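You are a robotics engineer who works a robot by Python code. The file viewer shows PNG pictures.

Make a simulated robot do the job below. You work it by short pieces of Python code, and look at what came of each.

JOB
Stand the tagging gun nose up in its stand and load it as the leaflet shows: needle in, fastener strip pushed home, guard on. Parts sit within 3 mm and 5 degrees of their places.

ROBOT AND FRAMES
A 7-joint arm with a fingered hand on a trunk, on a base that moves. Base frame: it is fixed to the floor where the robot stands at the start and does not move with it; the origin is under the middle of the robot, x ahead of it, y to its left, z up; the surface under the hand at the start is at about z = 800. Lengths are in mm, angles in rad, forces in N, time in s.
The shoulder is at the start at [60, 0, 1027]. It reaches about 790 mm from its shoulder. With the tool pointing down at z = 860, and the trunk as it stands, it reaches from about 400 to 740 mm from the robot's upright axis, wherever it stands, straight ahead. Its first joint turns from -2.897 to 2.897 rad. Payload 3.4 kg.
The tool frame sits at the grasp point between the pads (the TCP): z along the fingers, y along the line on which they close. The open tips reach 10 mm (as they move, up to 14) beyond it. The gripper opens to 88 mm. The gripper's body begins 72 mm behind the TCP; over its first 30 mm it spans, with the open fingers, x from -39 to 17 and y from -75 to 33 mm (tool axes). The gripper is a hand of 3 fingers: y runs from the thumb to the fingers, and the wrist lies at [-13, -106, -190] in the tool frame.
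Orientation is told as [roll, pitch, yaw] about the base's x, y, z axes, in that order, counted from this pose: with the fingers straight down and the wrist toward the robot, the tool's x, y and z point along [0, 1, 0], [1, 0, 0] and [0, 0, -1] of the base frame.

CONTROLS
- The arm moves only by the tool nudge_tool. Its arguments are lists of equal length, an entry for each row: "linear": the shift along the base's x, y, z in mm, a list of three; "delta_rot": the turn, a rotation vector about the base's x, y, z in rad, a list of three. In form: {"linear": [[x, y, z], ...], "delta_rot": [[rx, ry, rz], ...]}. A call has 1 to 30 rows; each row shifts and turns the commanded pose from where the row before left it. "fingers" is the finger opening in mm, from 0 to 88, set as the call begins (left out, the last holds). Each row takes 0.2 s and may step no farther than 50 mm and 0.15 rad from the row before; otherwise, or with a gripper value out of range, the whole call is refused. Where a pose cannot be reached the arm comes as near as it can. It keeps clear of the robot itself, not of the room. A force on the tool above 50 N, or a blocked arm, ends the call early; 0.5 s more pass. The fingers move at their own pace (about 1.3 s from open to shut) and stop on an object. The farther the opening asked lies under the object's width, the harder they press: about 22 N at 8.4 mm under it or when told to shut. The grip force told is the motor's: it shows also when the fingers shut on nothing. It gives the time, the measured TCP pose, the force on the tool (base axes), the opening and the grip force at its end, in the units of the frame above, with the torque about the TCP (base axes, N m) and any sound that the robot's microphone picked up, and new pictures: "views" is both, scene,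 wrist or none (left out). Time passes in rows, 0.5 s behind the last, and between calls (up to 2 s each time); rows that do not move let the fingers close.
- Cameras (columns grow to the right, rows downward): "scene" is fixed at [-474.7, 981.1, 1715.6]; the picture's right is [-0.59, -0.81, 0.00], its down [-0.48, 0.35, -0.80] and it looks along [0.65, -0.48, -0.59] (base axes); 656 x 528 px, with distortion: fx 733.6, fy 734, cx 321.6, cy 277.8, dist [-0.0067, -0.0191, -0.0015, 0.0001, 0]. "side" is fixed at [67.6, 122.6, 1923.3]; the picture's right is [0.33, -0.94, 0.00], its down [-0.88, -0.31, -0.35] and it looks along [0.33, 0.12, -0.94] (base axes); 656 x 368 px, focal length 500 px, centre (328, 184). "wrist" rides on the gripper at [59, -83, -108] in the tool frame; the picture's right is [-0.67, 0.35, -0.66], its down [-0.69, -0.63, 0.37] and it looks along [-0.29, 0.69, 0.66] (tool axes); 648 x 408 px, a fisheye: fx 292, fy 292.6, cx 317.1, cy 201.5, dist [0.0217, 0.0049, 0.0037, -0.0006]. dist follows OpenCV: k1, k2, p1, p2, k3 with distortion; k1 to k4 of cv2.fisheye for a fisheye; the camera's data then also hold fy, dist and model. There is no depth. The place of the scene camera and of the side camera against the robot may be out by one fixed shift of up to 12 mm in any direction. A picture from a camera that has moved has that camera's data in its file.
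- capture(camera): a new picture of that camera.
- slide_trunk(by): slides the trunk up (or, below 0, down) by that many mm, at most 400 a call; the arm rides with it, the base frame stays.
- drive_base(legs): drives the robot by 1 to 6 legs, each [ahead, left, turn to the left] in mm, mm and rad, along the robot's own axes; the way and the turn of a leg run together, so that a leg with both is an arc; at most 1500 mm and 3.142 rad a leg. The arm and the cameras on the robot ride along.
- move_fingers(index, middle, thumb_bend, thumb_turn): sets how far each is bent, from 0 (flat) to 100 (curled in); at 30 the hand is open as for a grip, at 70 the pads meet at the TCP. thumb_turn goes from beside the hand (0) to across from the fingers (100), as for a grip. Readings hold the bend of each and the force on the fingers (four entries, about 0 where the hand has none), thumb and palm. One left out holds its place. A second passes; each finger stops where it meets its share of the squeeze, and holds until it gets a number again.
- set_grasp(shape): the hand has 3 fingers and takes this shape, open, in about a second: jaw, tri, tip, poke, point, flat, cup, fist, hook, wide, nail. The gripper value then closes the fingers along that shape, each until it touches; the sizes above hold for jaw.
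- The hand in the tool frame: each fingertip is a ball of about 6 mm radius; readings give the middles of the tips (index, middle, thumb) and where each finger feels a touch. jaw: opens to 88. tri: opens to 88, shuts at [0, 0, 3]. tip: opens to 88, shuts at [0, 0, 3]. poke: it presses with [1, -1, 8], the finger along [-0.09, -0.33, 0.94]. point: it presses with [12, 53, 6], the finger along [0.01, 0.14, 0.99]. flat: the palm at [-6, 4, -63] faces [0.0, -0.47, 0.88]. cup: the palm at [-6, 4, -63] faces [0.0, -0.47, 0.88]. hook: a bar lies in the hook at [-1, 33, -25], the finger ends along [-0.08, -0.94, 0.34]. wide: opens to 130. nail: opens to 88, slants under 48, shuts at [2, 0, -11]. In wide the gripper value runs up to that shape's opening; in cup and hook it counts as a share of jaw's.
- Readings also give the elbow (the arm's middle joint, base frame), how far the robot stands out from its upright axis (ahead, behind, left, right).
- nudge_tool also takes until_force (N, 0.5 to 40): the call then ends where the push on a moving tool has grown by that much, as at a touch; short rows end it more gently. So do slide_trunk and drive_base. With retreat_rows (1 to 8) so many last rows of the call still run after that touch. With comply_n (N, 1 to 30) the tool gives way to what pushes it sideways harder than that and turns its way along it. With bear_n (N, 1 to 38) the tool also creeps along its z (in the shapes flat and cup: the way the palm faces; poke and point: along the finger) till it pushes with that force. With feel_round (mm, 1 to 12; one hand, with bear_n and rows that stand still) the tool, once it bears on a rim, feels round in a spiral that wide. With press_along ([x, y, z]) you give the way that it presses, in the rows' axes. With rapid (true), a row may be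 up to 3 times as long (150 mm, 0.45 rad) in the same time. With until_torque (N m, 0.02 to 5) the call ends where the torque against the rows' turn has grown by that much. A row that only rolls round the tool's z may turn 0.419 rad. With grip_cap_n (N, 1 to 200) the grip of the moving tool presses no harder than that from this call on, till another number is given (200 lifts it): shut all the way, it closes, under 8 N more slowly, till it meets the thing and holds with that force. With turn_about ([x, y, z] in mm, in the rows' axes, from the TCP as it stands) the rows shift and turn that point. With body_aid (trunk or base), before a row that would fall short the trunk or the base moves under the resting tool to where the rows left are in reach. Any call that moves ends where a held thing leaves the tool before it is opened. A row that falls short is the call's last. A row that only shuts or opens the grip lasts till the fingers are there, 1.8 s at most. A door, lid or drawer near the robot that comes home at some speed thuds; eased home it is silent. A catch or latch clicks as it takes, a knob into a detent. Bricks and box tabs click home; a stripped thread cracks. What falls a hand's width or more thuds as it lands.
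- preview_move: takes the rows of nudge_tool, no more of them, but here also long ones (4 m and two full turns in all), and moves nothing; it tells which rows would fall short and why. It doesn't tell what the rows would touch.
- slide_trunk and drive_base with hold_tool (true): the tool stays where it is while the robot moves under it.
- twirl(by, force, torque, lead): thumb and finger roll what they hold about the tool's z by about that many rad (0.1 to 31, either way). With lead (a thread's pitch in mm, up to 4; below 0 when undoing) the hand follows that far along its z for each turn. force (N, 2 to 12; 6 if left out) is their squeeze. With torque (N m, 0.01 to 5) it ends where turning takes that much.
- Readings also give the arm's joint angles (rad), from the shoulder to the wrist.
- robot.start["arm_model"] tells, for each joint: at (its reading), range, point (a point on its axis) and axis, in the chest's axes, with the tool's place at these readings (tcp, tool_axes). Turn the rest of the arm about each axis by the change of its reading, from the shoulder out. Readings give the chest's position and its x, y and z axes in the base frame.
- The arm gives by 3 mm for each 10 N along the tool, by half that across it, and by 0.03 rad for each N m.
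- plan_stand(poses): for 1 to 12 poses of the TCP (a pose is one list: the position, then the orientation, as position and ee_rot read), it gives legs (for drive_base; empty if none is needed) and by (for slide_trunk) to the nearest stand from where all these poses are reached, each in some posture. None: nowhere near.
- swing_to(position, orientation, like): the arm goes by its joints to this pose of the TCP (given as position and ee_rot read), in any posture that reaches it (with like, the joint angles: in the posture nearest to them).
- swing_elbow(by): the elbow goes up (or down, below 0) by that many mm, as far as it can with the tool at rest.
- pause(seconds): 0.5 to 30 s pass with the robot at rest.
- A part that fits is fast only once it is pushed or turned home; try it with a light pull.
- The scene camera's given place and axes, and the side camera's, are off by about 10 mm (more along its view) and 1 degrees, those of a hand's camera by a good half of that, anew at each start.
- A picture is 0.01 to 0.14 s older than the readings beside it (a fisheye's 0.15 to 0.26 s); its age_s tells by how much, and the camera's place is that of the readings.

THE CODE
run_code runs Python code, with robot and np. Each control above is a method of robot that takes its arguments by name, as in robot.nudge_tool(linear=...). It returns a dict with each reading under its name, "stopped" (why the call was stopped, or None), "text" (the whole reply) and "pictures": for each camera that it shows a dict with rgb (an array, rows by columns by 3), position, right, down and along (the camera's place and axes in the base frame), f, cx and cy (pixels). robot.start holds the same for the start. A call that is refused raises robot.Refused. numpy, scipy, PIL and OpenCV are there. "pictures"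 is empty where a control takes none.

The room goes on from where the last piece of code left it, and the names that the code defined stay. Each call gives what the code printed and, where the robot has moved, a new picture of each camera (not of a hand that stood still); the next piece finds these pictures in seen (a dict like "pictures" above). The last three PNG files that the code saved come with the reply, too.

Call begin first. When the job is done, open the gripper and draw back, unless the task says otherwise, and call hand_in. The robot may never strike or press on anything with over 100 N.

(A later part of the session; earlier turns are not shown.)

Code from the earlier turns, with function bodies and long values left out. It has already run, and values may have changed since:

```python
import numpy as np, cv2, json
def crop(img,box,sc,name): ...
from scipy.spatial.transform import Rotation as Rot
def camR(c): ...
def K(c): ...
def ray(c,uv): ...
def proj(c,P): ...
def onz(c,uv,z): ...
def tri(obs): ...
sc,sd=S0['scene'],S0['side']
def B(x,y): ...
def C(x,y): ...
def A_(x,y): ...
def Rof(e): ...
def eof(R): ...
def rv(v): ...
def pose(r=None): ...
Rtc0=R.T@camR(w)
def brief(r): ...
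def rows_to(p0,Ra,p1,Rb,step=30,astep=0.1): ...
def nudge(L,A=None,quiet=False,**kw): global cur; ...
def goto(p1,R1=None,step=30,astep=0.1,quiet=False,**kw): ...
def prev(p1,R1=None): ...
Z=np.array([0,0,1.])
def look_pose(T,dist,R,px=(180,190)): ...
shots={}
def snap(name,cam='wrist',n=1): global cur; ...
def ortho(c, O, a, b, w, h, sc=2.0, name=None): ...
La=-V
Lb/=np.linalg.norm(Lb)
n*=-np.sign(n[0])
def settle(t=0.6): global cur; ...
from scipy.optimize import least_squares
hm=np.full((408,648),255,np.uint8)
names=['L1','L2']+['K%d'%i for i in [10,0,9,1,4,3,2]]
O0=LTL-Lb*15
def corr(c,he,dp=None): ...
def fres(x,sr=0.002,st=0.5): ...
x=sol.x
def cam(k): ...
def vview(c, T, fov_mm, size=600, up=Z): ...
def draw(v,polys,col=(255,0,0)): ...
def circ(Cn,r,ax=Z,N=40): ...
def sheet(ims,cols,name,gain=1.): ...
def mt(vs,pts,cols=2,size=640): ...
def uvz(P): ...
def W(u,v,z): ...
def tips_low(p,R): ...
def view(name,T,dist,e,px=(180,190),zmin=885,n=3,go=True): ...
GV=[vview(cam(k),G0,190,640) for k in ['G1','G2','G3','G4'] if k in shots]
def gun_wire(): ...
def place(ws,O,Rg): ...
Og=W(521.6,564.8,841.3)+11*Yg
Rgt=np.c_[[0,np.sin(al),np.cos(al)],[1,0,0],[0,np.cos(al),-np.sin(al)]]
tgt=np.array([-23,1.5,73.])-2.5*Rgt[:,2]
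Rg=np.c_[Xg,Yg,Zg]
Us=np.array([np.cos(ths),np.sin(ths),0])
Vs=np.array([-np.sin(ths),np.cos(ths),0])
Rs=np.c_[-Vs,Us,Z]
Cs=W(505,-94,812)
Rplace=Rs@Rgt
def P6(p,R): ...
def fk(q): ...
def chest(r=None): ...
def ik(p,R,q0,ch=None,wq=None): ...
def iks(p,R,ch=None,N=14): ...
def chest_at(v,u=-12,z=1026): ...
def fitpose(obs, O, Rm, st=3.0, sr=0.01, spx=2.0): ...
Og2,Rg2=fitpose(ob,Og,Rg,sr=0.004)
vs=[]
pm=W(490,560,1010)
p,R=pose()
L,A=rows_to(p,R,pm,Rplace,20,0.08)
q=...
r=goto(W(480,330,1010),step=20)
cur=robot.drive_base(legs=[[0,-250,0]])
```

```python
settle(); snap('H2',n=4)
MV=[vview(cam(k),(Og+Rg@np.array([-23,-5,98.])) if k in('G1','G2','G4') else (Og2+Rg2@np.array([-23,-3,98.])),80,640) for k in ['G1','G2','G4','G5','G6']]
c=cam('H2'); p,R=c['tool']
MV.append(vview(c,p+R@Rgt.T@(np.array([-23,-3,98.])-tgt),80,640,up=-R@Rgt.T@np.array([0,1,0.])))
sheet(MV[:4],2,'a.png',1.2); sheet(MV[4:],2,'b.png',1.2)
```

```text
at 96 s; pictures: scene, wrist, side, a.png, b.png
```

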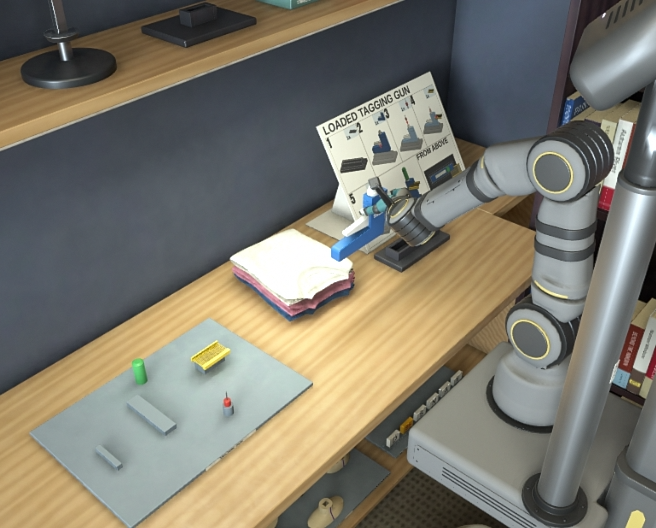

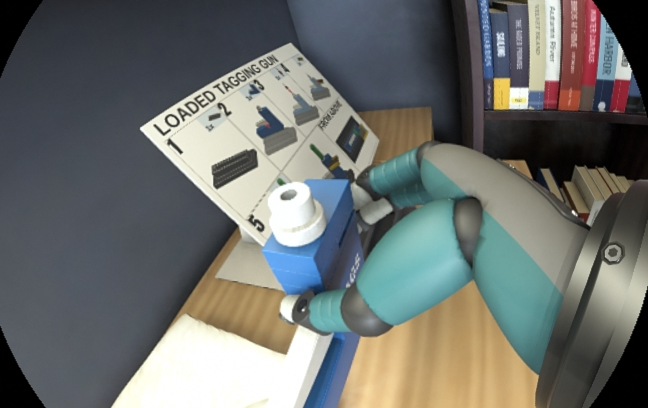

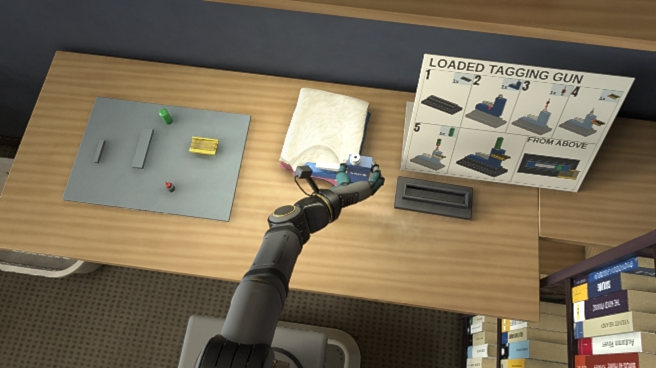

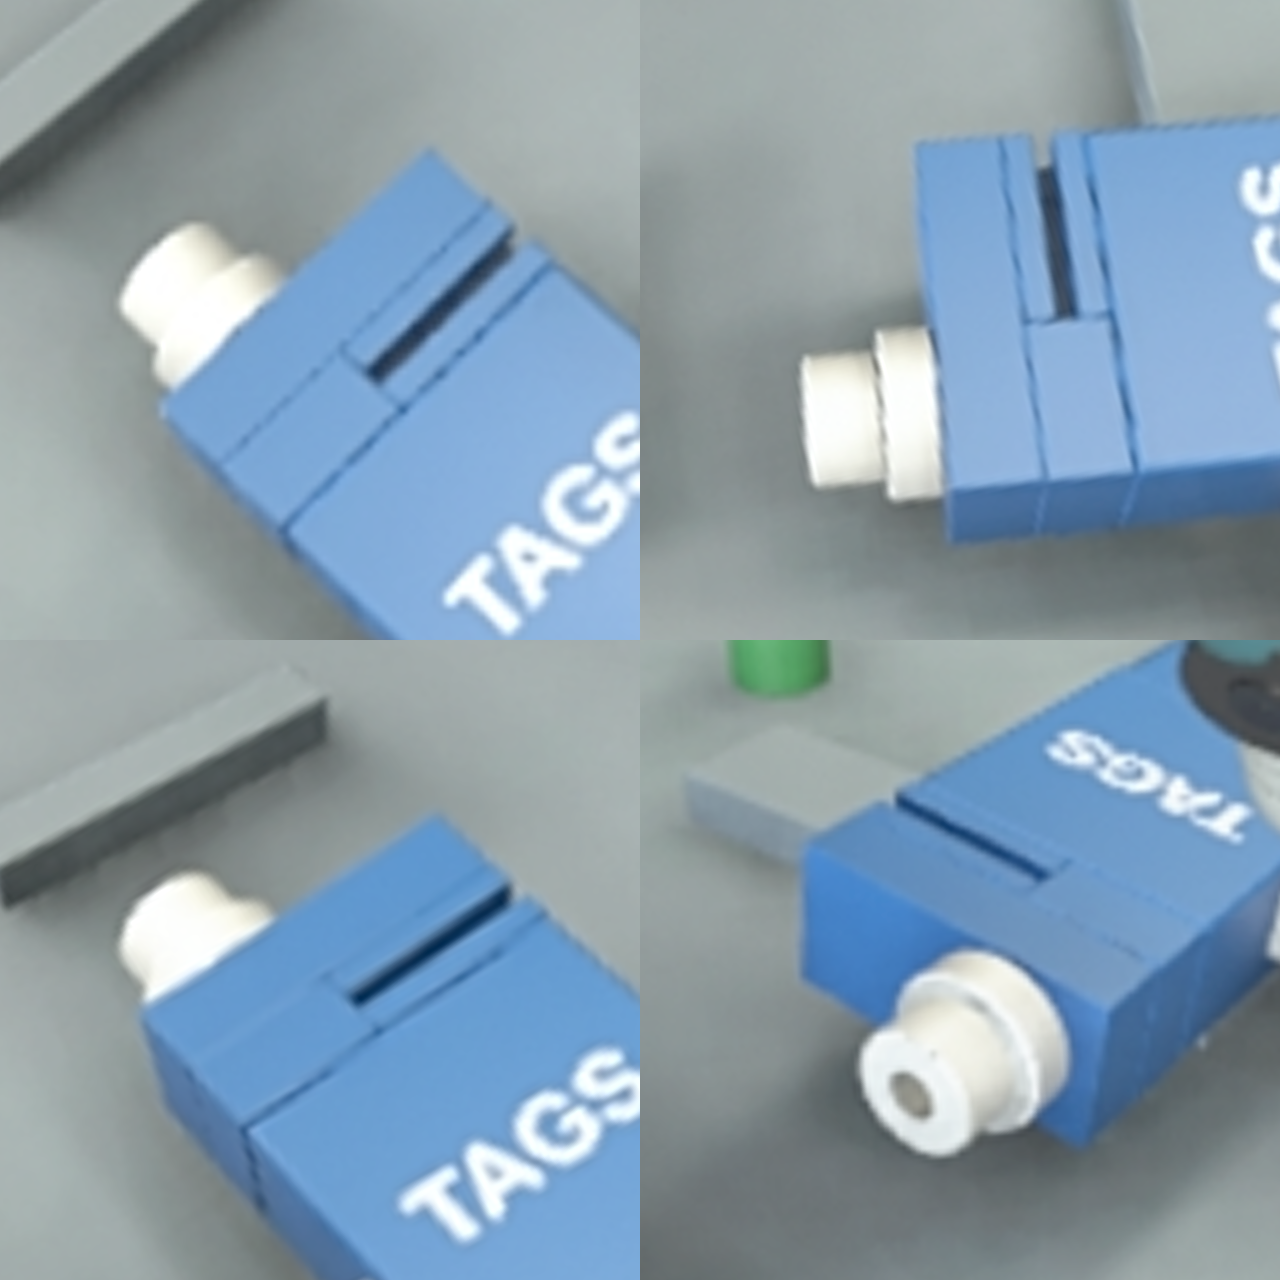

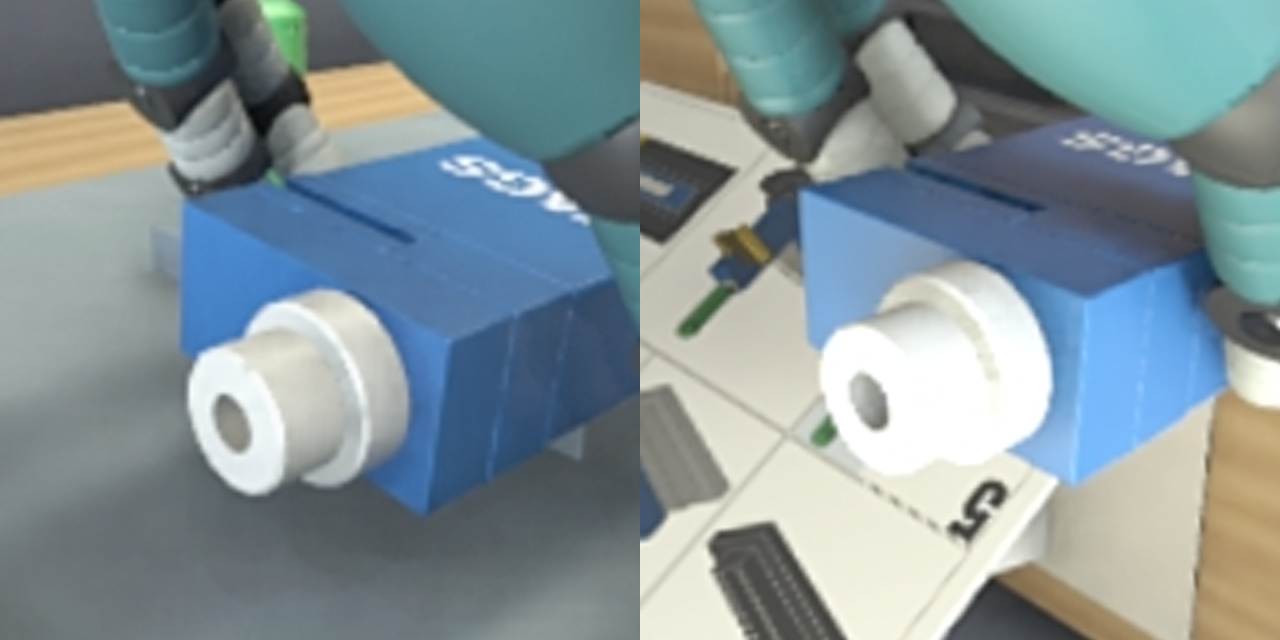

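```python
picks={0:dict(FT=(432,147),FU=(163,409),ma=(515,226),mb=(532,240),s1t=(489,200),s2t=(555,262),s2u=(284,532),s1u=(222,468),se=(376,382),s1e=(343,344),s2e=(404,407)),
1:dict(FT=(915,143),FU=(952,488),FUl=(949,544),ma=(1030,134),mb=(1055,133),s1t=(1002,138),s2t=(1087,132),s1u=(1046,480),s2u=(1137,471),se=(1066,318),s1e=(1026,322),s2e=(1111,313),s1ul=(1036,535),s2ul=(1124,526)),
2:dict(FT=(438,813),FU=(143,1012),FUl=(166,1108),ma=(512,884),mb=(527,897),s2t=(546,913),s2u=(248,1128),se=(354,1000),s1e=(324,976),s2e=(381,1028)),
3:dict(FT=(806,842),FTl=(803,975),FU=(1110,1007),FUl=(1086,1150),nose=(912,1094),mb=(897,793),s2e=(1070,860)),
4:dict(FT=(186,200),FTl=(180,350),FU=(450,342),FUl=(426,517),nose=(232,423),s1u=(516,315),s2u=(575,290),s1ul=(490,481),s2ul=(547,448),mb=(288,180),seb=(418,239)),
5:dict(FT=(800,190),FTl=(810,343),FU=(1085,299),FUl=(1073,486),nose=(868,400),mb=(908,165),seb=(1046,207),s1u=(1152,272),s1ul=(1135,447))}
def gpts(d):
    Wb,T,z1,z2,sh,sd_,nx,nz,iz=d; h=T/2; zs=(z1+z2)/2
    return dict(FT=(0,-h,102),FTl=(0,h,102),FU=(-Wb,-h,102),FUl=(-Wb,h,102),ma=(0,-h,zs+sh),mb=(0,-h,zs-sh),s1t=(0,-h,z1),s2t=(0,-h,z2),s1u=(-Wb,-h,z1),s2u=(-Wb,-h,z2),s1ul=(-Wb,h,z1),s2ul=(-Wb,h,z2),se=(-sd_,-h,zs),seb=(-sd_,-h,zs-sh),s1e=(-sd_,-h,z1),s2e=(-sd_,-h,z2),nose=(nx,0,nz),ic=(-Wb,-h,iz))
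extra={0:(GV[0],(375,367)),1:(GV[1],(1042-640,297)),2:(GV[2],(346,1007-640))}
p,R=shots['H2']['tool']; RgH=R@Rgt.T; OgH=p-RgH@tgt
def fg(x):
    d=x[:9]; P=gpts(d); g=x[9:15]; dv=x[15:45].reshape(5,6); h=x[45:51]; out=[]
    Rm=rv(g[3:])@Rg; Cm=Og+Rg@np.array([-23,0,90.])+g[:3]
    for i,pk in picks.items():
        if i<5: Ri=rv(dv[i,3:])@Rm; Ci=Cm+dv[i,:3]
        else: Ri=rv(h[3:])@RgH; Ci=OgH+RgH@np.array([-23,0,90.])+h[:3]
        M=np.array([P[k] for k in pk])-[-23,0,90]; uv=np.array(list(pk.values()))%640
        out.append(((proj(MV[i],Ci+M@Ri.T)-uv)/1.5).ravel())
        if i in extra: out.append((proj(extra[i][0],Ci+Ri@(np.array(P['ic'])-[-23,0,90]))[0]-extra[i][1])/1.5)
    return np.r_[np.concatenate(out),(dv[:,:3]/1.5).ravel(),(dv[:,3:]/0.004).ravel()]
so=least_squares(fg,np.r_[46,22,91,80,1.6,26,-32,118,33,np.zeros(42)],x_scale='jac'); xg=so.x; sdv=np.sqrt(np.diag(np.linalg.inv(so.jac.T@so.jac)))
print('dims',xg[:9],sdv[:9]); print('rms',np.sqrt(np.mean(so.fun[:-30]**2))); print('mat pose',uvz(xg[9:12]),uvz(xg[12:15])*1000); print(xg[15:45].reshape(5,6)[:,:3])
print('in hand shift',uvz(xg[45:48]),'rot mrad',uvz(xg[48:51])*1000,sdv[48:51]*1000)
RgH2=rv(xg[48:51])@RgH; OgH2=OgH+RgH@np.array([-23,0,90.])+xg[45:48]-RgH2@np.array([-23,0,90.])
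Rm=rv(xg[12:15])@Rg; Cm=Og+Rg@np.array([-23,0,90.])+xg[9:12]; dv=xg[15:45].reshape(5,6)
GP={}
for i,k in enumerate(['G1','G2','G4','G5','G6']):
    Ri=rv(dv[i,3:])@Rm; GP[k]=(Cm+dv[i,:3]-Ri@np.array([-23,0,90.]),Ri)
h=xg[1]/2
ims=[ortho(cam(k),GP[k][0]+GP[k][1]@np.array([-145,-h,125]),GP[k][1][:,0],-GP[k][1][:,2],160,135,4) for k in ['G1','G2','G4']]
sheet(ims,2,'a.png')
```

```text
dims [ 45.48  21.29  91.53  80.94   1.42  25.48 -31.55 117.99  34.76] [0.31 0.18 0.1  0.16 0.07 0.19 0.28 0.19 0.51]
rms 1.1673430517945205
mat pose [-1.96 -1.03  3.27] [-1.77 13.01  5.95]
[[ 1.46  0.43  1.  ]
 [-0.88  0.18 -0.25]
 [ 0.38  0.16 -0.97]
 [ 0.06 -0.46  0.33]
 [-1.02 -0.31 -0.12]]
in hand shift [-7.04  4.95  5.78] rot mrad [  6.41 -27.31  15.19] [4.63 5.71 3.88]
at 96 s; pictures: a.png
```

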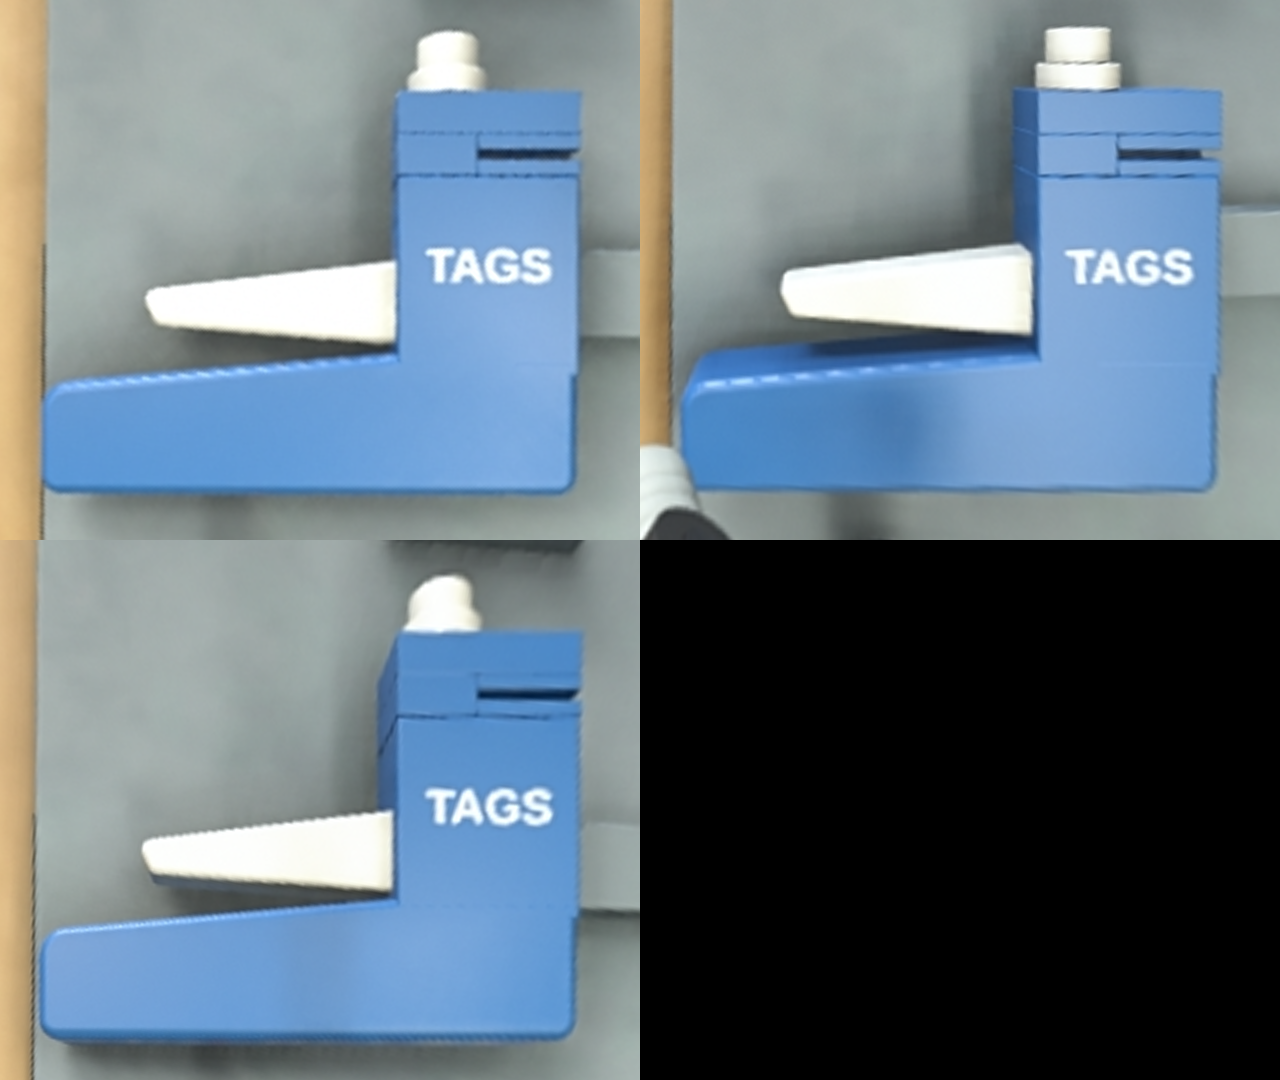

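```python
pl=x[6:9]
def LP(xy):
    xy=np.atleast_2d(xy); return O0+xy[:,:1]*La+xy[:,1:]*Lb+n*(pl[0]+pl[1]*(xy[:,:1]-200)/100+pl[2]*(xy[:,1:]-150)/100)
def lortho(c,img=None,SC=1.5):
    xs,ys=np.meshgrid(np.arange(int(426*SC))/SC,np.arange(int(312*SC))/SC)
    uv=proj(c,LP(np.c_[xs.ravel(),ys.ravel()])).astype(np.float32).reshape(xs.shape+(2,))
    g=cv2.cvtColor(c['rgb'],cv2.COLOR_RGB2GRAY) if img is None else img
    ar=np.abs(np.gradient(uv[...,0],axis=1)*np.gradient(uv[...,1],axis=0)-np.gradient(uv[...,0],axis=0)*np.gradient(uv[...,1],axis=1))
    return cv2.remap(g,uv[...,0],uv[...,1],cv2.INTER_CUBIC).astype(np.float32),ar
acc=0;ws=0
for k in names:
    o,ar=lortho(cam(k)); m=cv2.erode((lortho(cam(k),hm)[0]>250).astype(np.uint8),np.ones((5,5),np.uint8)); m=cv2.GaussianBlur(cv2.erode(m,np.ones((15,15),np.uint8)).astype(np.float32),(0,0),4)*m
    o=o/np.percentile(o[m>.5],80)*200; w_=m*ar**2+1e-9; acc=acc+o*w_; ws=ws+w_
LREF=(acc/ws).astype(np.float32)
m=np.zeros(LREF.shape,np.uint8); m[22:-24,16:-16]=1
LPTS=np.round(cv2.goodFeaturesToTrack(cv2.GaussianBlur(LREF,(0,0),2),120,0.02,16,mask=m,blockSize=9)[:,0]).astype(int)
def lmatch(c,mask=None,S=14,thr=0.88):
    o,ar=lortho(c); mk=lortho(c,mask if mask is not None else np.full(c['rgb'].shape[:2],255,np.uint8))[0]
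    P=[];UV=[];h=14
    im=cv2.copyMakeBorder(cv2.GaussianBlur(o,(0,0),1.),50,50,50,50,cv2.BORDER_REPLICATE)
    for X,Y in LPTS:
        if mk[max(Y-h,0):Y+h+1,max(X-h,0):X+h+1].min()<250: continue
        sg=np.hypot(1.,0.7/np.sqrt(ar[Y,X]))
        t=cv2.GaussianBlur(LREF,(0,0),sg)[Y-h:Y+h+1,X-h:X+h+1]
        res=cv2.matchTemplate(im[Y+50-h-S:Y+51+h+S,X+50-h-S:X+51+h+S],t,cv2.TM_CCOEFF_NORMED); _,mx,_,(i,j)=cv2.minMaxLoc(res)
        if mx<thr or not(0<i<2*S and 0<j<2*S): continue
        dx=.5*(res[j,i-1]-res[j,i+1])/(res[j,i-1]-2*res[j,i]+res[j,i+1]); dy=.5*(res[j-1,i]-res[j+1,i])/(res[j-1,i]-2*res[j,i]+res[j+1,i])
        P.append(LP([X/1.5,Y/1.5])[0]); UV.append(proj(c,LP([(X+i-S+dx)/1.5,(Y+j-S+dy)/1.5]))[0])
    return np.array(P),np.array(UV)
def loc(c,mask=hm,sr=0.006,st=6.,quiet=False,S=20):
    c1=c
    for it in range(2):
        P,UV=lmatch(c1,mask,S=S if it==0 else 6)
        if len(P)<5: print('loc failed',len(P)); return c,np.zeros(6)
        f=lambda d: np.r_[(proj(corr(c,np.zeros(6),d),P)-UV).ravel()/0.15,d[:3]/sr,d[3:]/st]
        so=least_squares(f,np.zeros(6),loss='soft_l1',x_scale='jac'); c1=corr(c,np.zeros(6),so.x)
    sdv=np.sqrt(np.diag(np.linalg.inv(so.jac.T@so.jac)))
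    if not quiet: print('loc n',len(P),'med px %.2f'%(np.median(np.abs(so.fun[:-6]))*.15),'rot mrad',uvz(so.x[:3])*1e3,'shift',uvz(so.x[3:]),'sd',sdv[3:])
    return c1,so.x
cH,dH=loc(cam('H2'))
ims=[ortho(cam(k),Cs+Z*20+Us*45+Vs*95,-Vs,-Us,190,90,6) for k in ['K1','K4','K2']]
for im in ims:
    for a,b in [(75,18.3),(70,13.3)]: cv2.rectangle(im,(int((95-a)*6),int((45-b)*6)),(int((95+a)*6),int((45+b)*6)),(255,0,0),1)
sheet(ims,1,'a.png',1.7)
```

```text
loc n 99 med px 0.04 rot mrad [-2.12 -1.12  0.32] shift [-0.46 -0.56 -0.74] sd [0.28 0.12 0.24]
at 96 s; pictures: a.png
```

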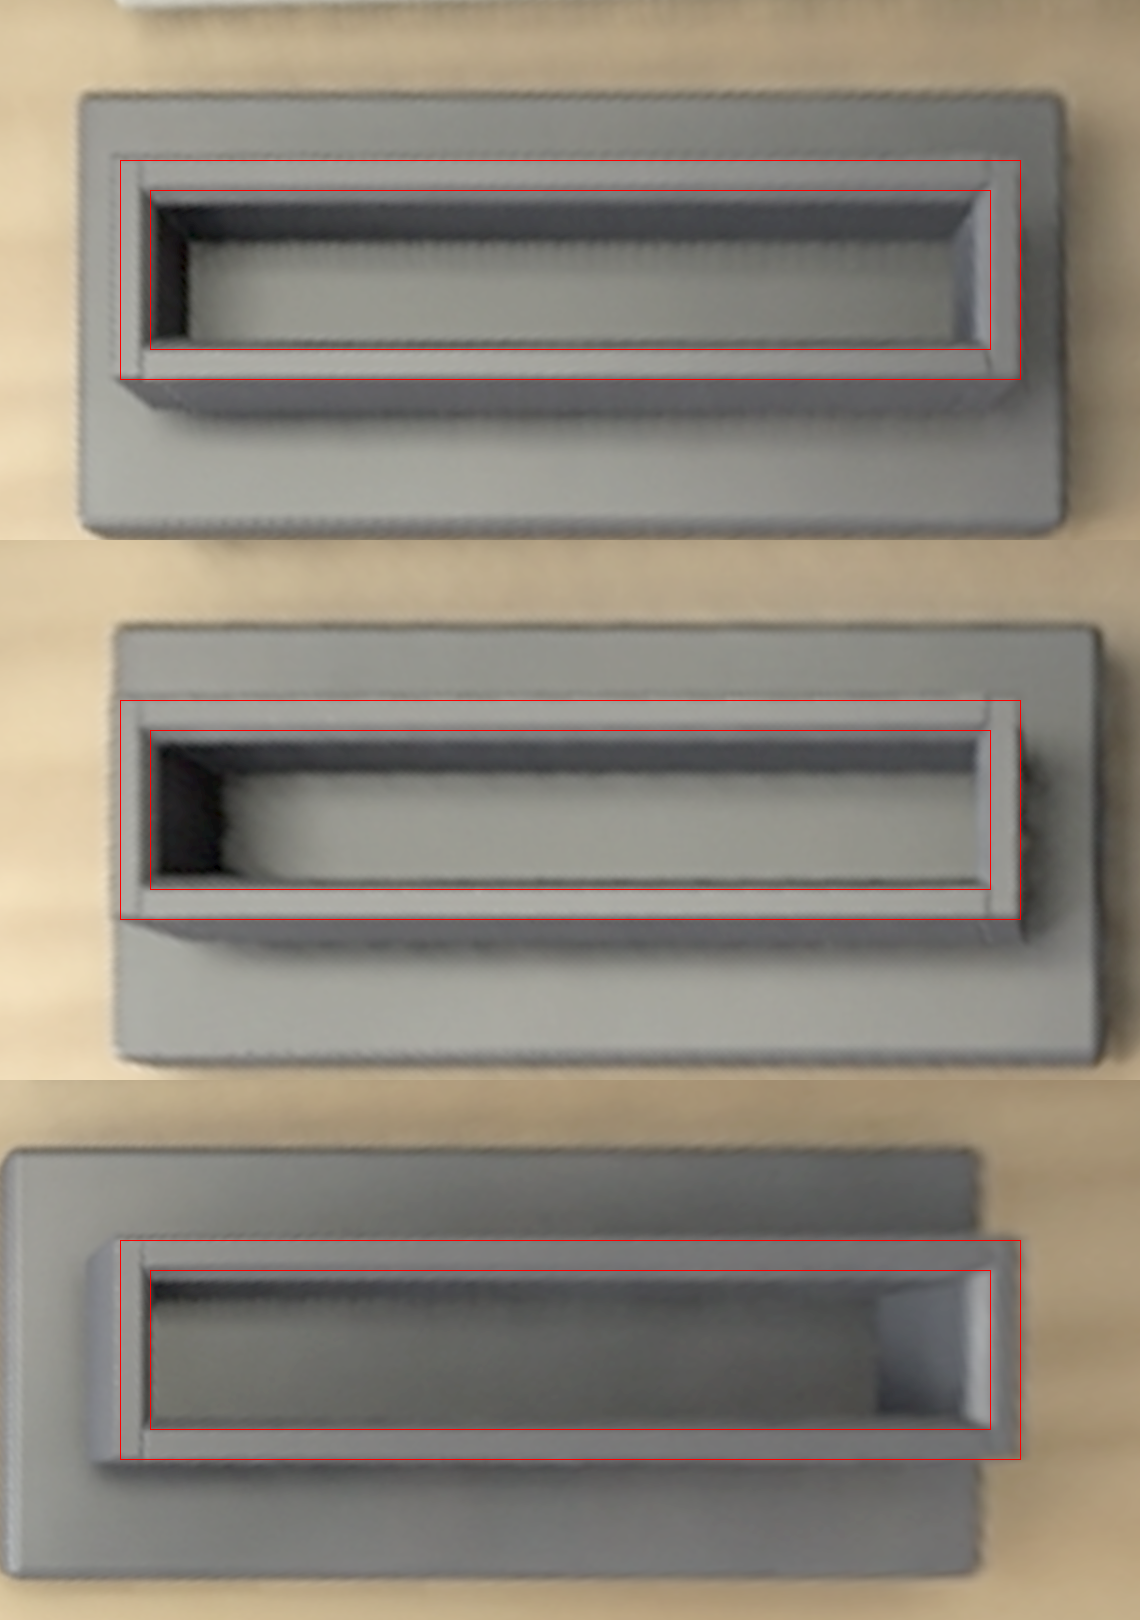

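```python
Cs=W(505.4,-93.4,812)
c=cam('H2'); p,R=c['tool']
mid_=OgH2+RgH2@np.array([-23,0,90.]); mid_=c['position']+(mid_-c['position'])*1.012
Gt_R=R.T@RgH2; Gt_O=R.T@(mid_-RgH2@np.array([-23,0,90.])-p)   # gun in tool frame
def gun_wire():
    o=[(0,33),(0,102),(-46,102),(-46,34),(-135.5,28),(-135.5,1),(-1.2,1),(-1.2,33)]
    ws=[np.array([[a,y,b] for a,b in o],float) for y in (-11,11)]
    ws+=[np.array([[a,-11,b],[a,11,b]],float) for a,b in o[1:-1]]
    ws.append(np.array([[0,-11,87.5],[-26,-11,87.5],[-26,-11,84.5],[0,-11,84.5]]))
    ws.append(circ([-32,0,118],7.8,Z)); ws.append(circ([-32,0,108],10,Z))
    return ws
GB=np.array([-68.3,0,1.])
def tool_for_gun(zb):
    Rt=Rs@Gt_R.T; O=Cs+Z*(zb-812)-Rs@GB; return O-Rt@Gt_O,Rt
p1,R1=tool_for_gun(930); print(uvz(p1),eof(R1)); prev(p1,R1)
goto(p1,R1,step=15)
p1,R1=tool_for_gun(850); goto(p1,R1,step=10,until_force=5); settle(); print(np.array(cur['position'])-p1,cur['joint angles'])
snap('H3',n=3); c3,d3=loc(cam('H3'))
def tool_true(c,d):
    p,R=c['tool']; cp_=c['position']; Rd=rv(d[:3]); return cp_+d[3:]+Rd@(p-cp_),Rd@R
pt,Rt=tool_true(cam('H3'),d3); Ogn=pt+Rt@Gt_O; Rgn=Rt@Gt_R
print('bottom centre off',Rs.T@(Ogn+Rgn@GB-Cs),'rot',Rot.from_matrix(Rs.T@Rgn).as_rotvec()*1000)
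scn=snap('sc3','scene',n=4); sdn=snap('sd3','side',n=4)
def stand_wire():
    return [np.array([Cs+Rs@np.array([a*i,b*j,z]) for i,j in [(1,1),(1,-1),(-1,-1),(-1,1),(1,1)]]) for a,b,z in [(75.5,18.5,20),(89,39,0)]]
scC,dsc=loc(dict(sc),None,sr=0.02,st=12,S=30); sdC,dsd=loc(dict(sd),None,sr=0.02,st=12,S=30)
vs=[]
for cc,d in [(scn,dsc),(sdn,dsd)]:
    v=vview(corr(cc,np.zeros(6),d),Cs+Z*60,260,640); vs.append(dict(v,rgb=v['rgb'].copy())); draw(v,stand_wire(),(0,255,0)); draw(v,place(gun_wire(),Ogn,Rgn)); vs.append(v)
sheet(vs,2,'a.png',1.2)
```

```text
[ 509.16 -142.88  998.29] [ 1.02 -0.01 -1.41]
every row is in reach
fingertips at the last pose, as now bent (base frame): [[536.0, -57.0, 1000.0], [530.0, -59.0, 989.0], [525.0, -6.0, 996.0]]
t 100.5 p [527.3, -33.3, 997.8] e [1.024, -0.002, -1.413] F [0.1, -0.1, -0.4] M [0.0, 0.0, -0.02] w 34.4 g 21.8 stop None
t 104.2 p [529.3, -35.5, 920.0] e [1.019, -0.012, -1.405] F [0.5, -0.4, -1.5] M [-0.02, 0.01, -0.02] w 34.4 g 22.2 stop None
[ 1.65 -0.21  1.61] [0.653, 0.553, -0.035, 1.922, 0.155, -0.482, 1.121]
loc n 96 med px 0.06 rot mrad [ 0.12 -0.74 -0.19] shift [-3.32 -0.17 -0.93] sd [0.08 0.07 0.12]
bottom centre off [ 1.09 -1.82 38.48] rot [-0.37 -4.5   2.55]
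loc n 82 med px 0.04 rot mrad [ 8.1  -8.46 -2.98] shift [-3.33  6.11 20.24] sd [1.24 0.71 1.22]
loc n 119 med px 0.06 rot mrad [-3.56  0.92  4.79] shift [-0.15 -0.73  0.66] sd [0.99 0.91 0.58]
at 105 s; pictures: scene, wrist, side, a.png
```

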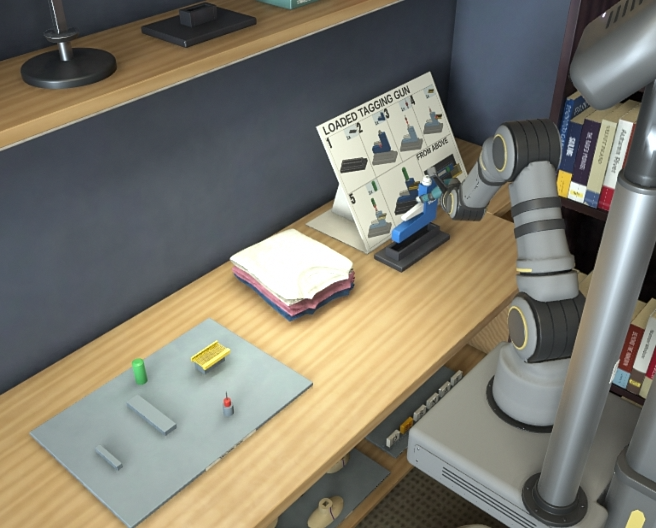

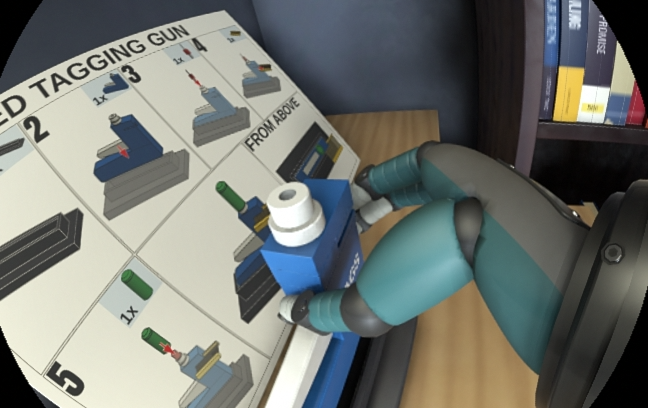

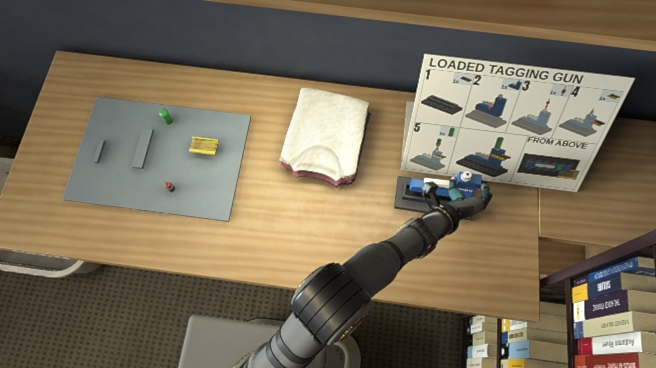

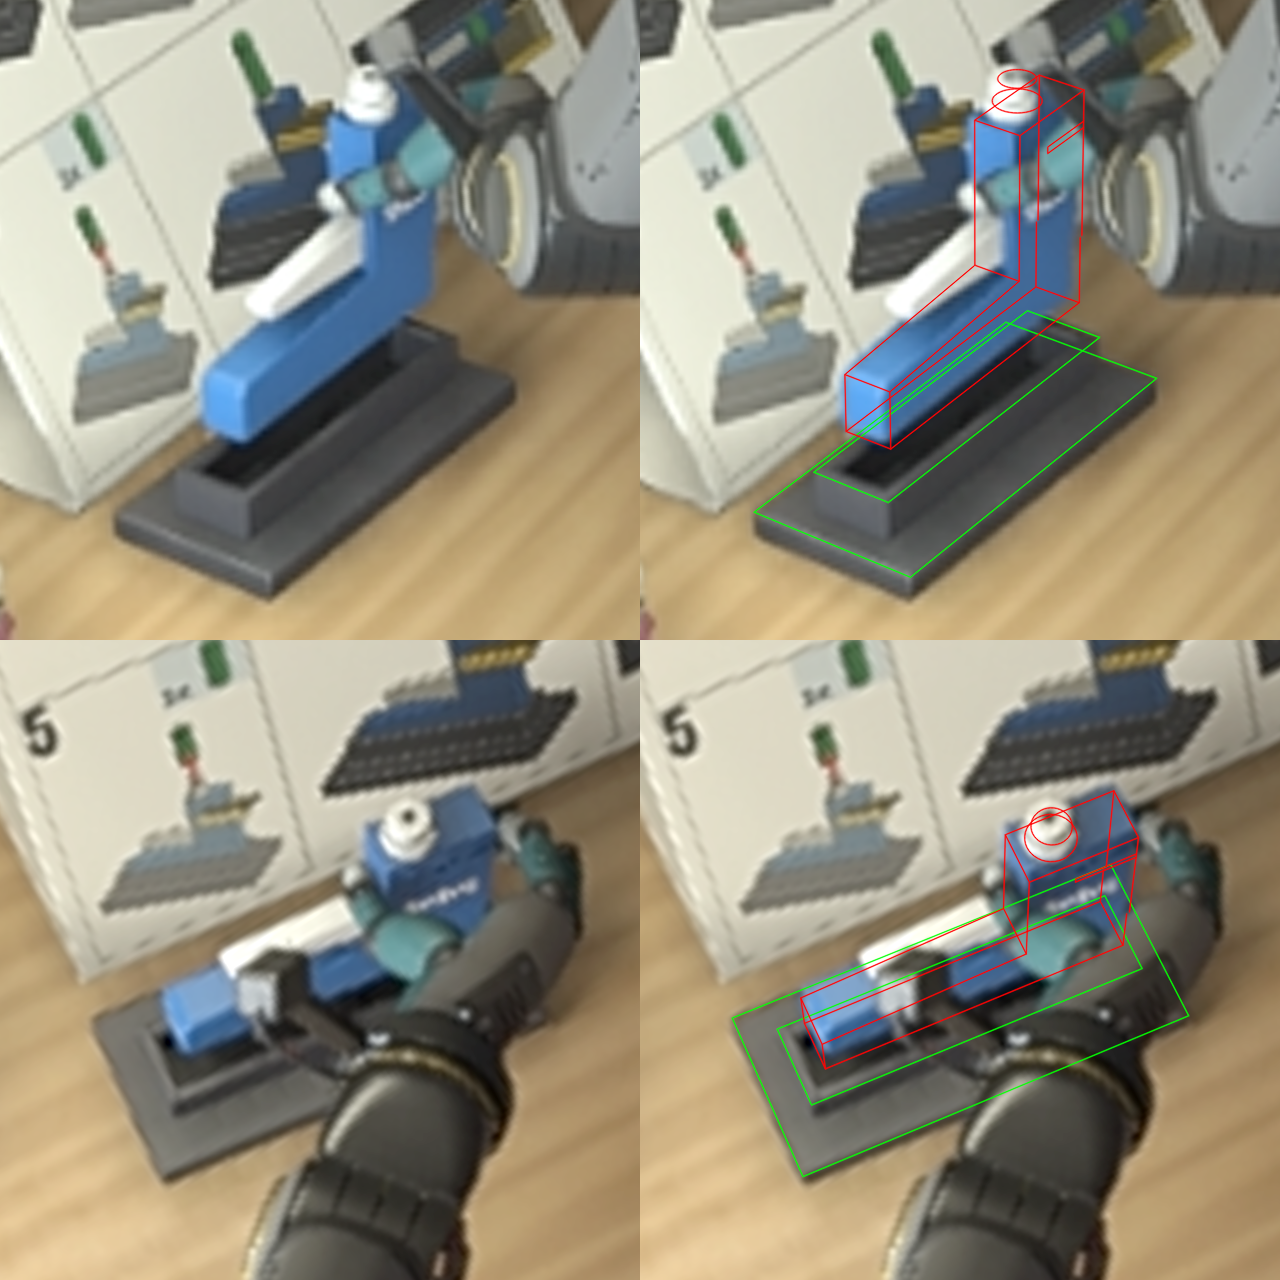

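```python
v0,v2=vs[0],vs[2]
ob=[(v0,(-32,0,118),(369,75)),(v0,(-46,-11,102),(376,131)),(v0,(-46,11,102),(329,119)),(v0,(-135,-10.5,27.5),(246,382)),(v0,(-135,10.5,27.5),(202,367)),(v0,(-135,-10.5,1.5),(244,443)),(v0,(-135,10.5,1.5),(202,423)),(v0,(-46,-11,34),(372,274)),(v0,(-1.5,-10.5,1.5),(433,298)),
(v2,(-32,0,118),(408,817-640)),(v2,(0,11,102),(475,787-640)),(v2,(0,-11,102),(497,830-640)),(v2,(-46,-11,102),(386,876-640)),(v2,(-46,11,102),(363,829-640)),(v2,(-135,10.5,27.5),(161,991-640)),(v2,(-135,-10.5,1.5),(186,1058-640))]
Of,Rf=fitpose(ob,Ogn,Rgn,st=10,sr=0.03)
print('bottom centre off',Rs.T@(Of+Rf@GB-Cs),'rot',Rot.from_matrix(Rs.T@Rf).as_rotvec()*1000,'nose',Rs.T@(Of+Rf@np.array([-32,0,118])-(Ogn+Rgn@np.array([-32,0,118]))))
v=vview(c3,Ogn+Rgn@np.array([-45,0,60]),170,1000); draw(v,place(gun_wire(),Ogn,Rgn)); draw(v,place(gun_wire(),Of,Rf),(255,255,0)); draw(v,stand_wire(),(0,255,0)); sheet([v],1,'a.png',1.3)
```

```text
shift uvz [ 2.22 -0.52  1.02] rot [ 0.9   0.34 -5.11] res [ 3.6 -1.1 -1.  -0.4  1.  -3.9 -2.3  4.3 -1.   2.6  0.5 -1.7  0.2  1.4  2.2  2.3  0.5 -1.   1.8  1.8 -2.6 -3.3 -0.2  0.5  1.3 -1.4  0.6 -1.9 -0.8 -0.2 -2.5
  1. ]
bottom centre off [ 1.54  0.76 39.57] rot [-0.75 -3.61 -2.57] nose [0.56 2.44 1.05]
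at 105 s; pictures: a.png
```

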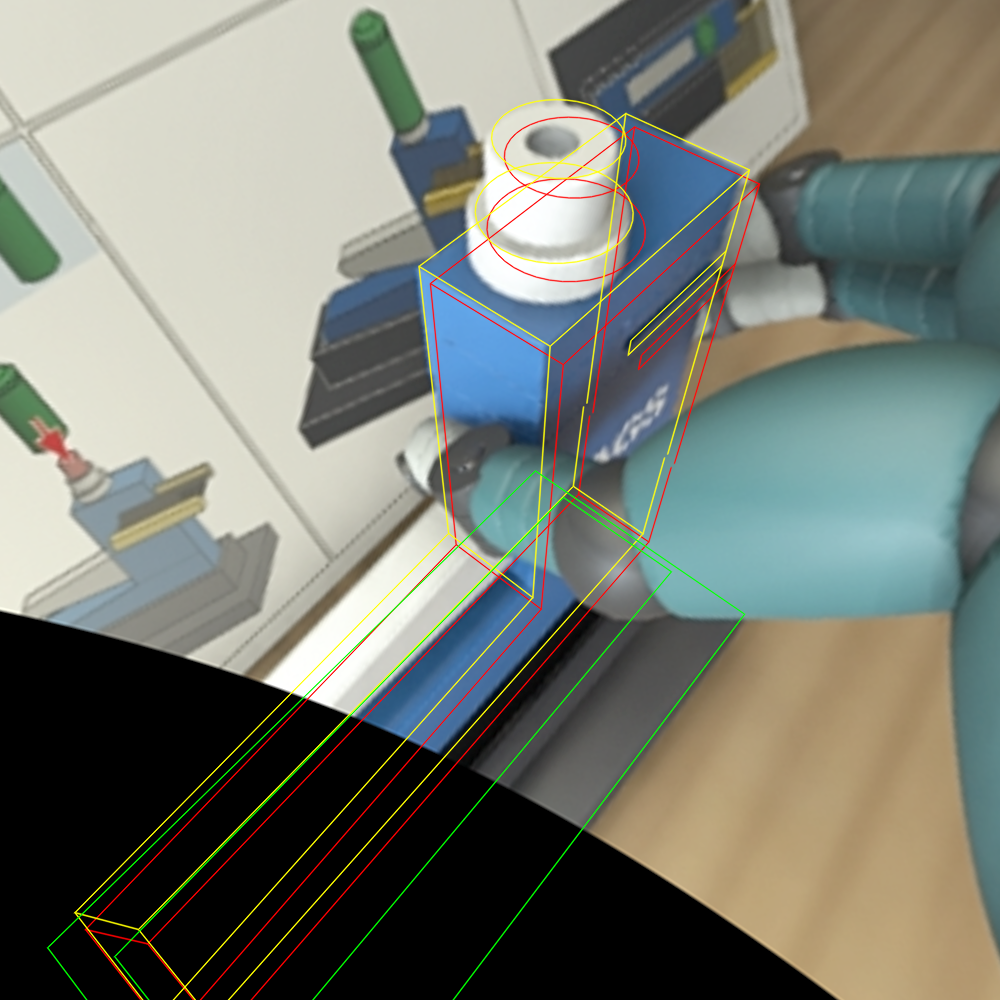

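```python
for k,c in shots.items():
    if c.get('model')!='fisheye': continue
    p,R=c['tool']; print(k,R.T@(c['position']-p),Rot.from_matrix(Rtc0.T@R.T@camR(c)).as_rotvec()*1000)
```

```text
L1 [  58.79  -85.55 -107.79] [-2.7   2.59  0.97]
L2 [  57.55  -84.37 -107.25] [1.85 2.66 0.51]
K10 [  58.36  -82.01 -107.19] [-2.03  1.78  0.9 ]
K0 [  58.67  -83.89 -107.7 ] [ 2.03  1.04 -0.76]
K9 [  59.14  -82.67 -109.83] [-0.35  0.81 -0.46]
K1 [  58.01  -83.75 -106.86] [-1.    0.05 -0.83]
K4 [  58.68  -82.54 -108.25] [-2.13 -1.2   0.47]
K3 [  59.7   -85.04 -106.49] [-2.55  0.03  0.09]
K2 [  59.12  -84.43 -108.98] [-1.77  2.42  0.87]
G1 [  59.51  -83.15 -108.69] [-1.72  1.56  0.38]
G2 [  57.32  -83.17 -109.48] [0.29 0.6  4.71]
G4 [  58.65  -83.83 -108.75] [-0.15 -1.4   0.17]
G5 [  58.27  -83.34 -108.03] [-2.11  2.32  1.41]
G6 [  58.33  -84.57 -107.13] [-0.    1.4   1.11]
H0 [  58.7   -84.3  -107.19] [0.19 1.19 0.25]
H1 [  59.08  -83.7  -109.39] [-0.05 -2.57  0.72]
H2 [  59.85  -82.98 -109.63] [-3.54  3.33  1.74]
H3 [  60.34  -81.7  -106.45] [-1.06 -1.49 -1.95]
at 105 s; pictures: none, as the robot has not moved
```

```python
c=cam('H2'); M=camR(c); Gc_R=M.T@RgH2; Gc_O=M.T@(mid_-RgH2@np.array([-23,0,90.])-c['position'])
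def gun_now(cl):
    M=camR(cl); O=cl['position']+M@Gc_O; R=M@Gc_R
    off=Rs.T@(O+R@GB-Cs); rot=Rot.from_matrix(Rs.T@R).as_rotvec(); print('gun bottom off',off,'rot',rot*1000); return O,R,off,rot
O,R,off,rot=gun_now(c3)
d=-Rs@np.array([1.2,0.5,0])-Z*14
nudge([d/4]*4,until_force=3); settle()
snap('H4',n=3); c4,d4=loc(cam('H4')); O,R,off,rot=gun_now(c4); print(cur['ft_force'])
def fixedviews(T,fov,wires=None,name='a.png',n=4):
    vs=[]
    for nm,d in [('scene',dsc),('side',dsd)]:
        cc=snap('tmp'+nm,nm,n=n); v=vview(corr(cc,np.zeros(6),d),T,fov,640); vs.append(dict(v,rgb=v['rgb'].copy()))
        if wires:
            for w_,col in wires: draw(v,w_,col)
            vs.append(v)
    sheet(vs,2,name,1.2); return vs
vs=fixedviews(Cs+Z*50,240,[(stand_wire(),(0,255,0)),(place(gun_wire(),O,R),(255,0,0))])
```

```text
gun bottom off [ 2.75  1.56 37.43] rot [ 0.87 -8.07  7.91]
t 106.1 p [527.8, -36.0, 903.8] e [1.019, -0.012, -1.405] F [-0.4, 0.2, -1.0] M [-0.01, -0.02, 0.05] w 34.3 g 22.0 stop None
loc n 94 med px 0.07 rot mrad [-1.11 -0.86 -0.1 ] shift [-2.03 -1.6   0.44] sd [0.07 0.07 0.11]
gun bottom off [ 2.26  0.36 22.43] rot [ 0.91 -7.98  7.78]
[-0.2, -1.0, -2.0]
at 107 s; pictures: scene, wrist, side, a.png
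```

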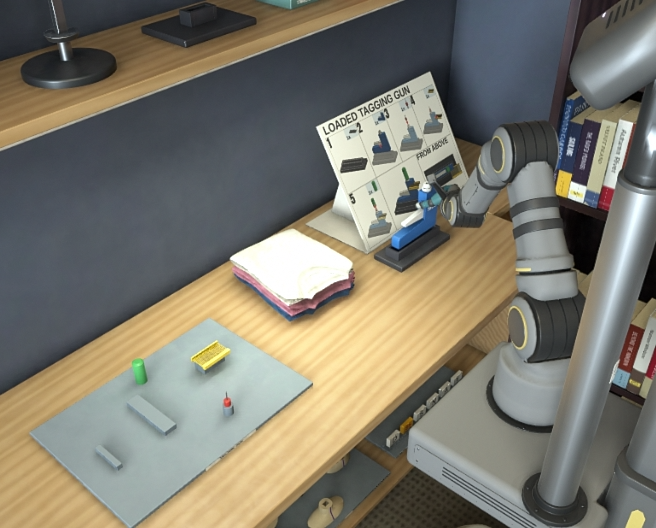

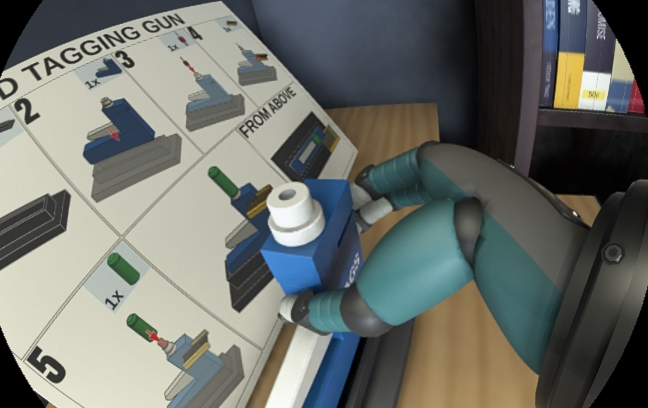

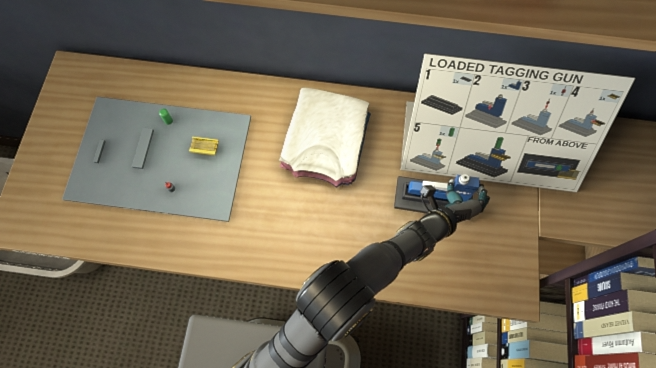

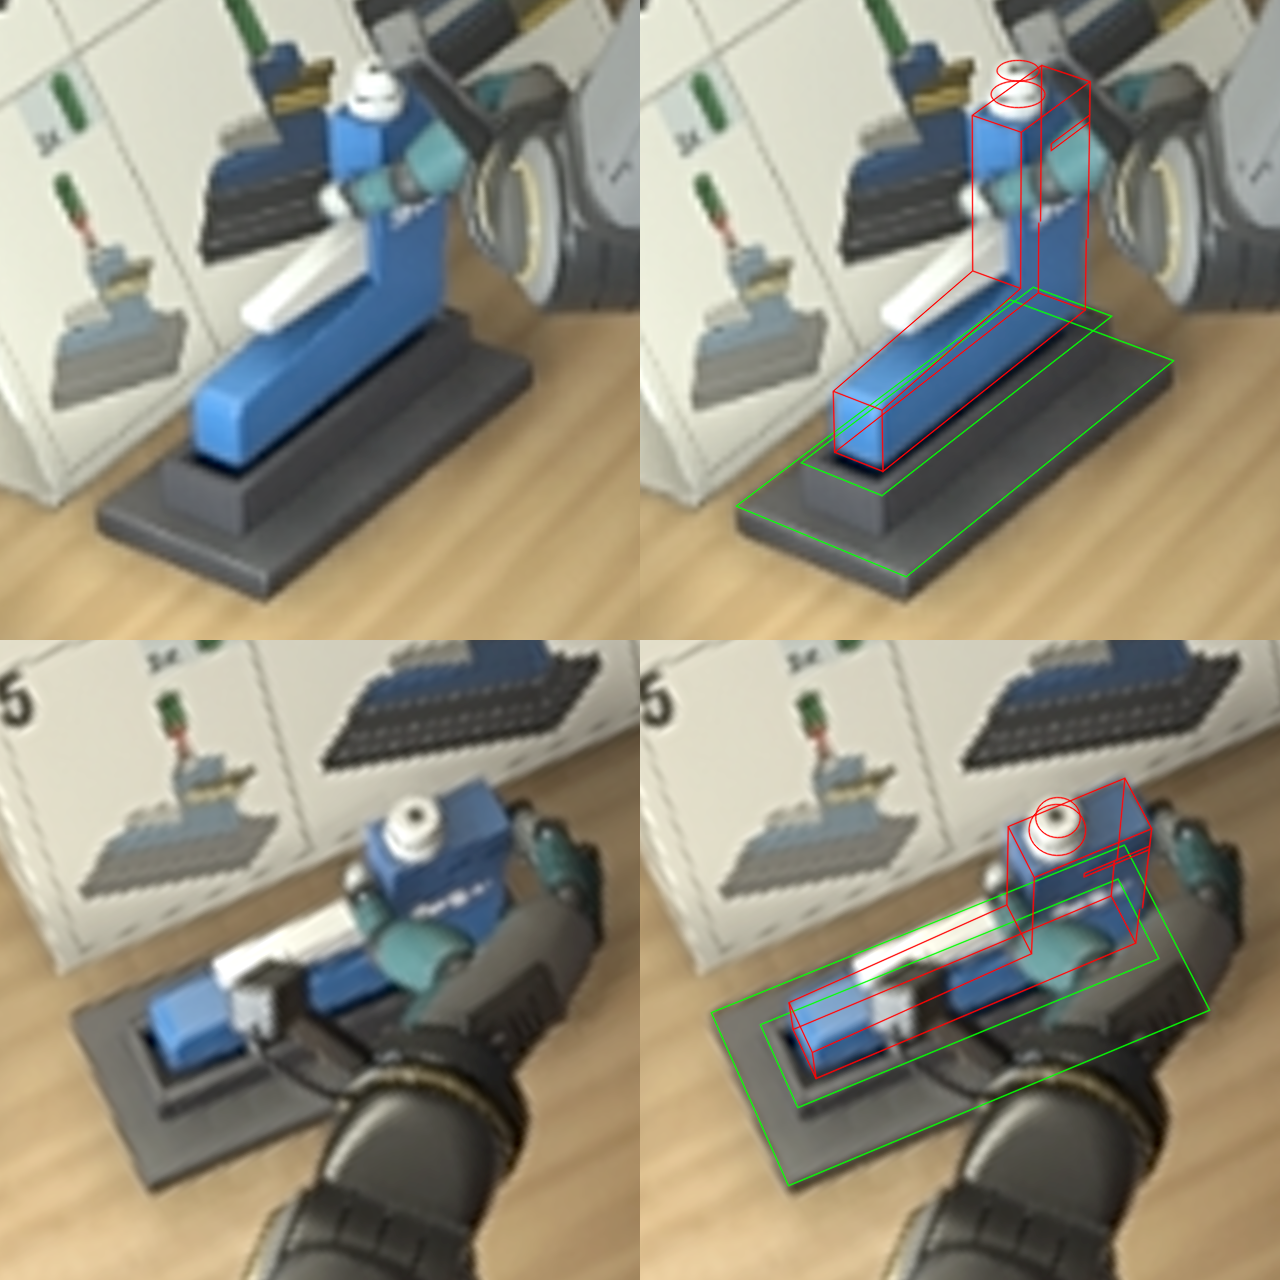

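```python
nudge([-Rs@np.array([1.5,0.4,0])],[Rs@np.array([0,0.005,-0.002])],quiet=True)
r=nudge([[0,0,-1.5]]*18,until_force=5); settle(); print(cur['ft_force'],cur['moment'],cur['finger forces'])
snap('H5',n=2); c5,d5=loc(cam('H5')); O,R,off,rot=gun_now(c5)
vs=fixedviews(Cs+Z*50,240,[(stand_wire(),(0,255,0)),(place(gun_wire(),O,R),(255,0,0))])
```

```text
t 111.4 p [527.5, -33.9, 881.6] e [1.015, -0.007, -1.4] F [1.2, -0.1, 1.8] M [-0.01, -0.05, 0.06] w 34.1 g 22.1 stop stopped in row 18: the force on the tool changed by as much as was asked; the commanded pose now lies on the row's line, as far along as the tool got
[1.2, 0.1, 2.0] [-0.01, -0.05, 0.04] [13.3, 8.4, 0.1, 0.0, 21.5, 0.0]
loc n 89 med px 0.06 rot mrad [-1.39 -0.31  0.17] shift [-1.31 -1.29  0.03] sd [0.07 0.06 0.11]
gun bottom off [-0.11 -1.74  0.34] rot [-4.33 -2.85  9.07]
at 112 s; pictures: scene, wrist, side, a.png
```

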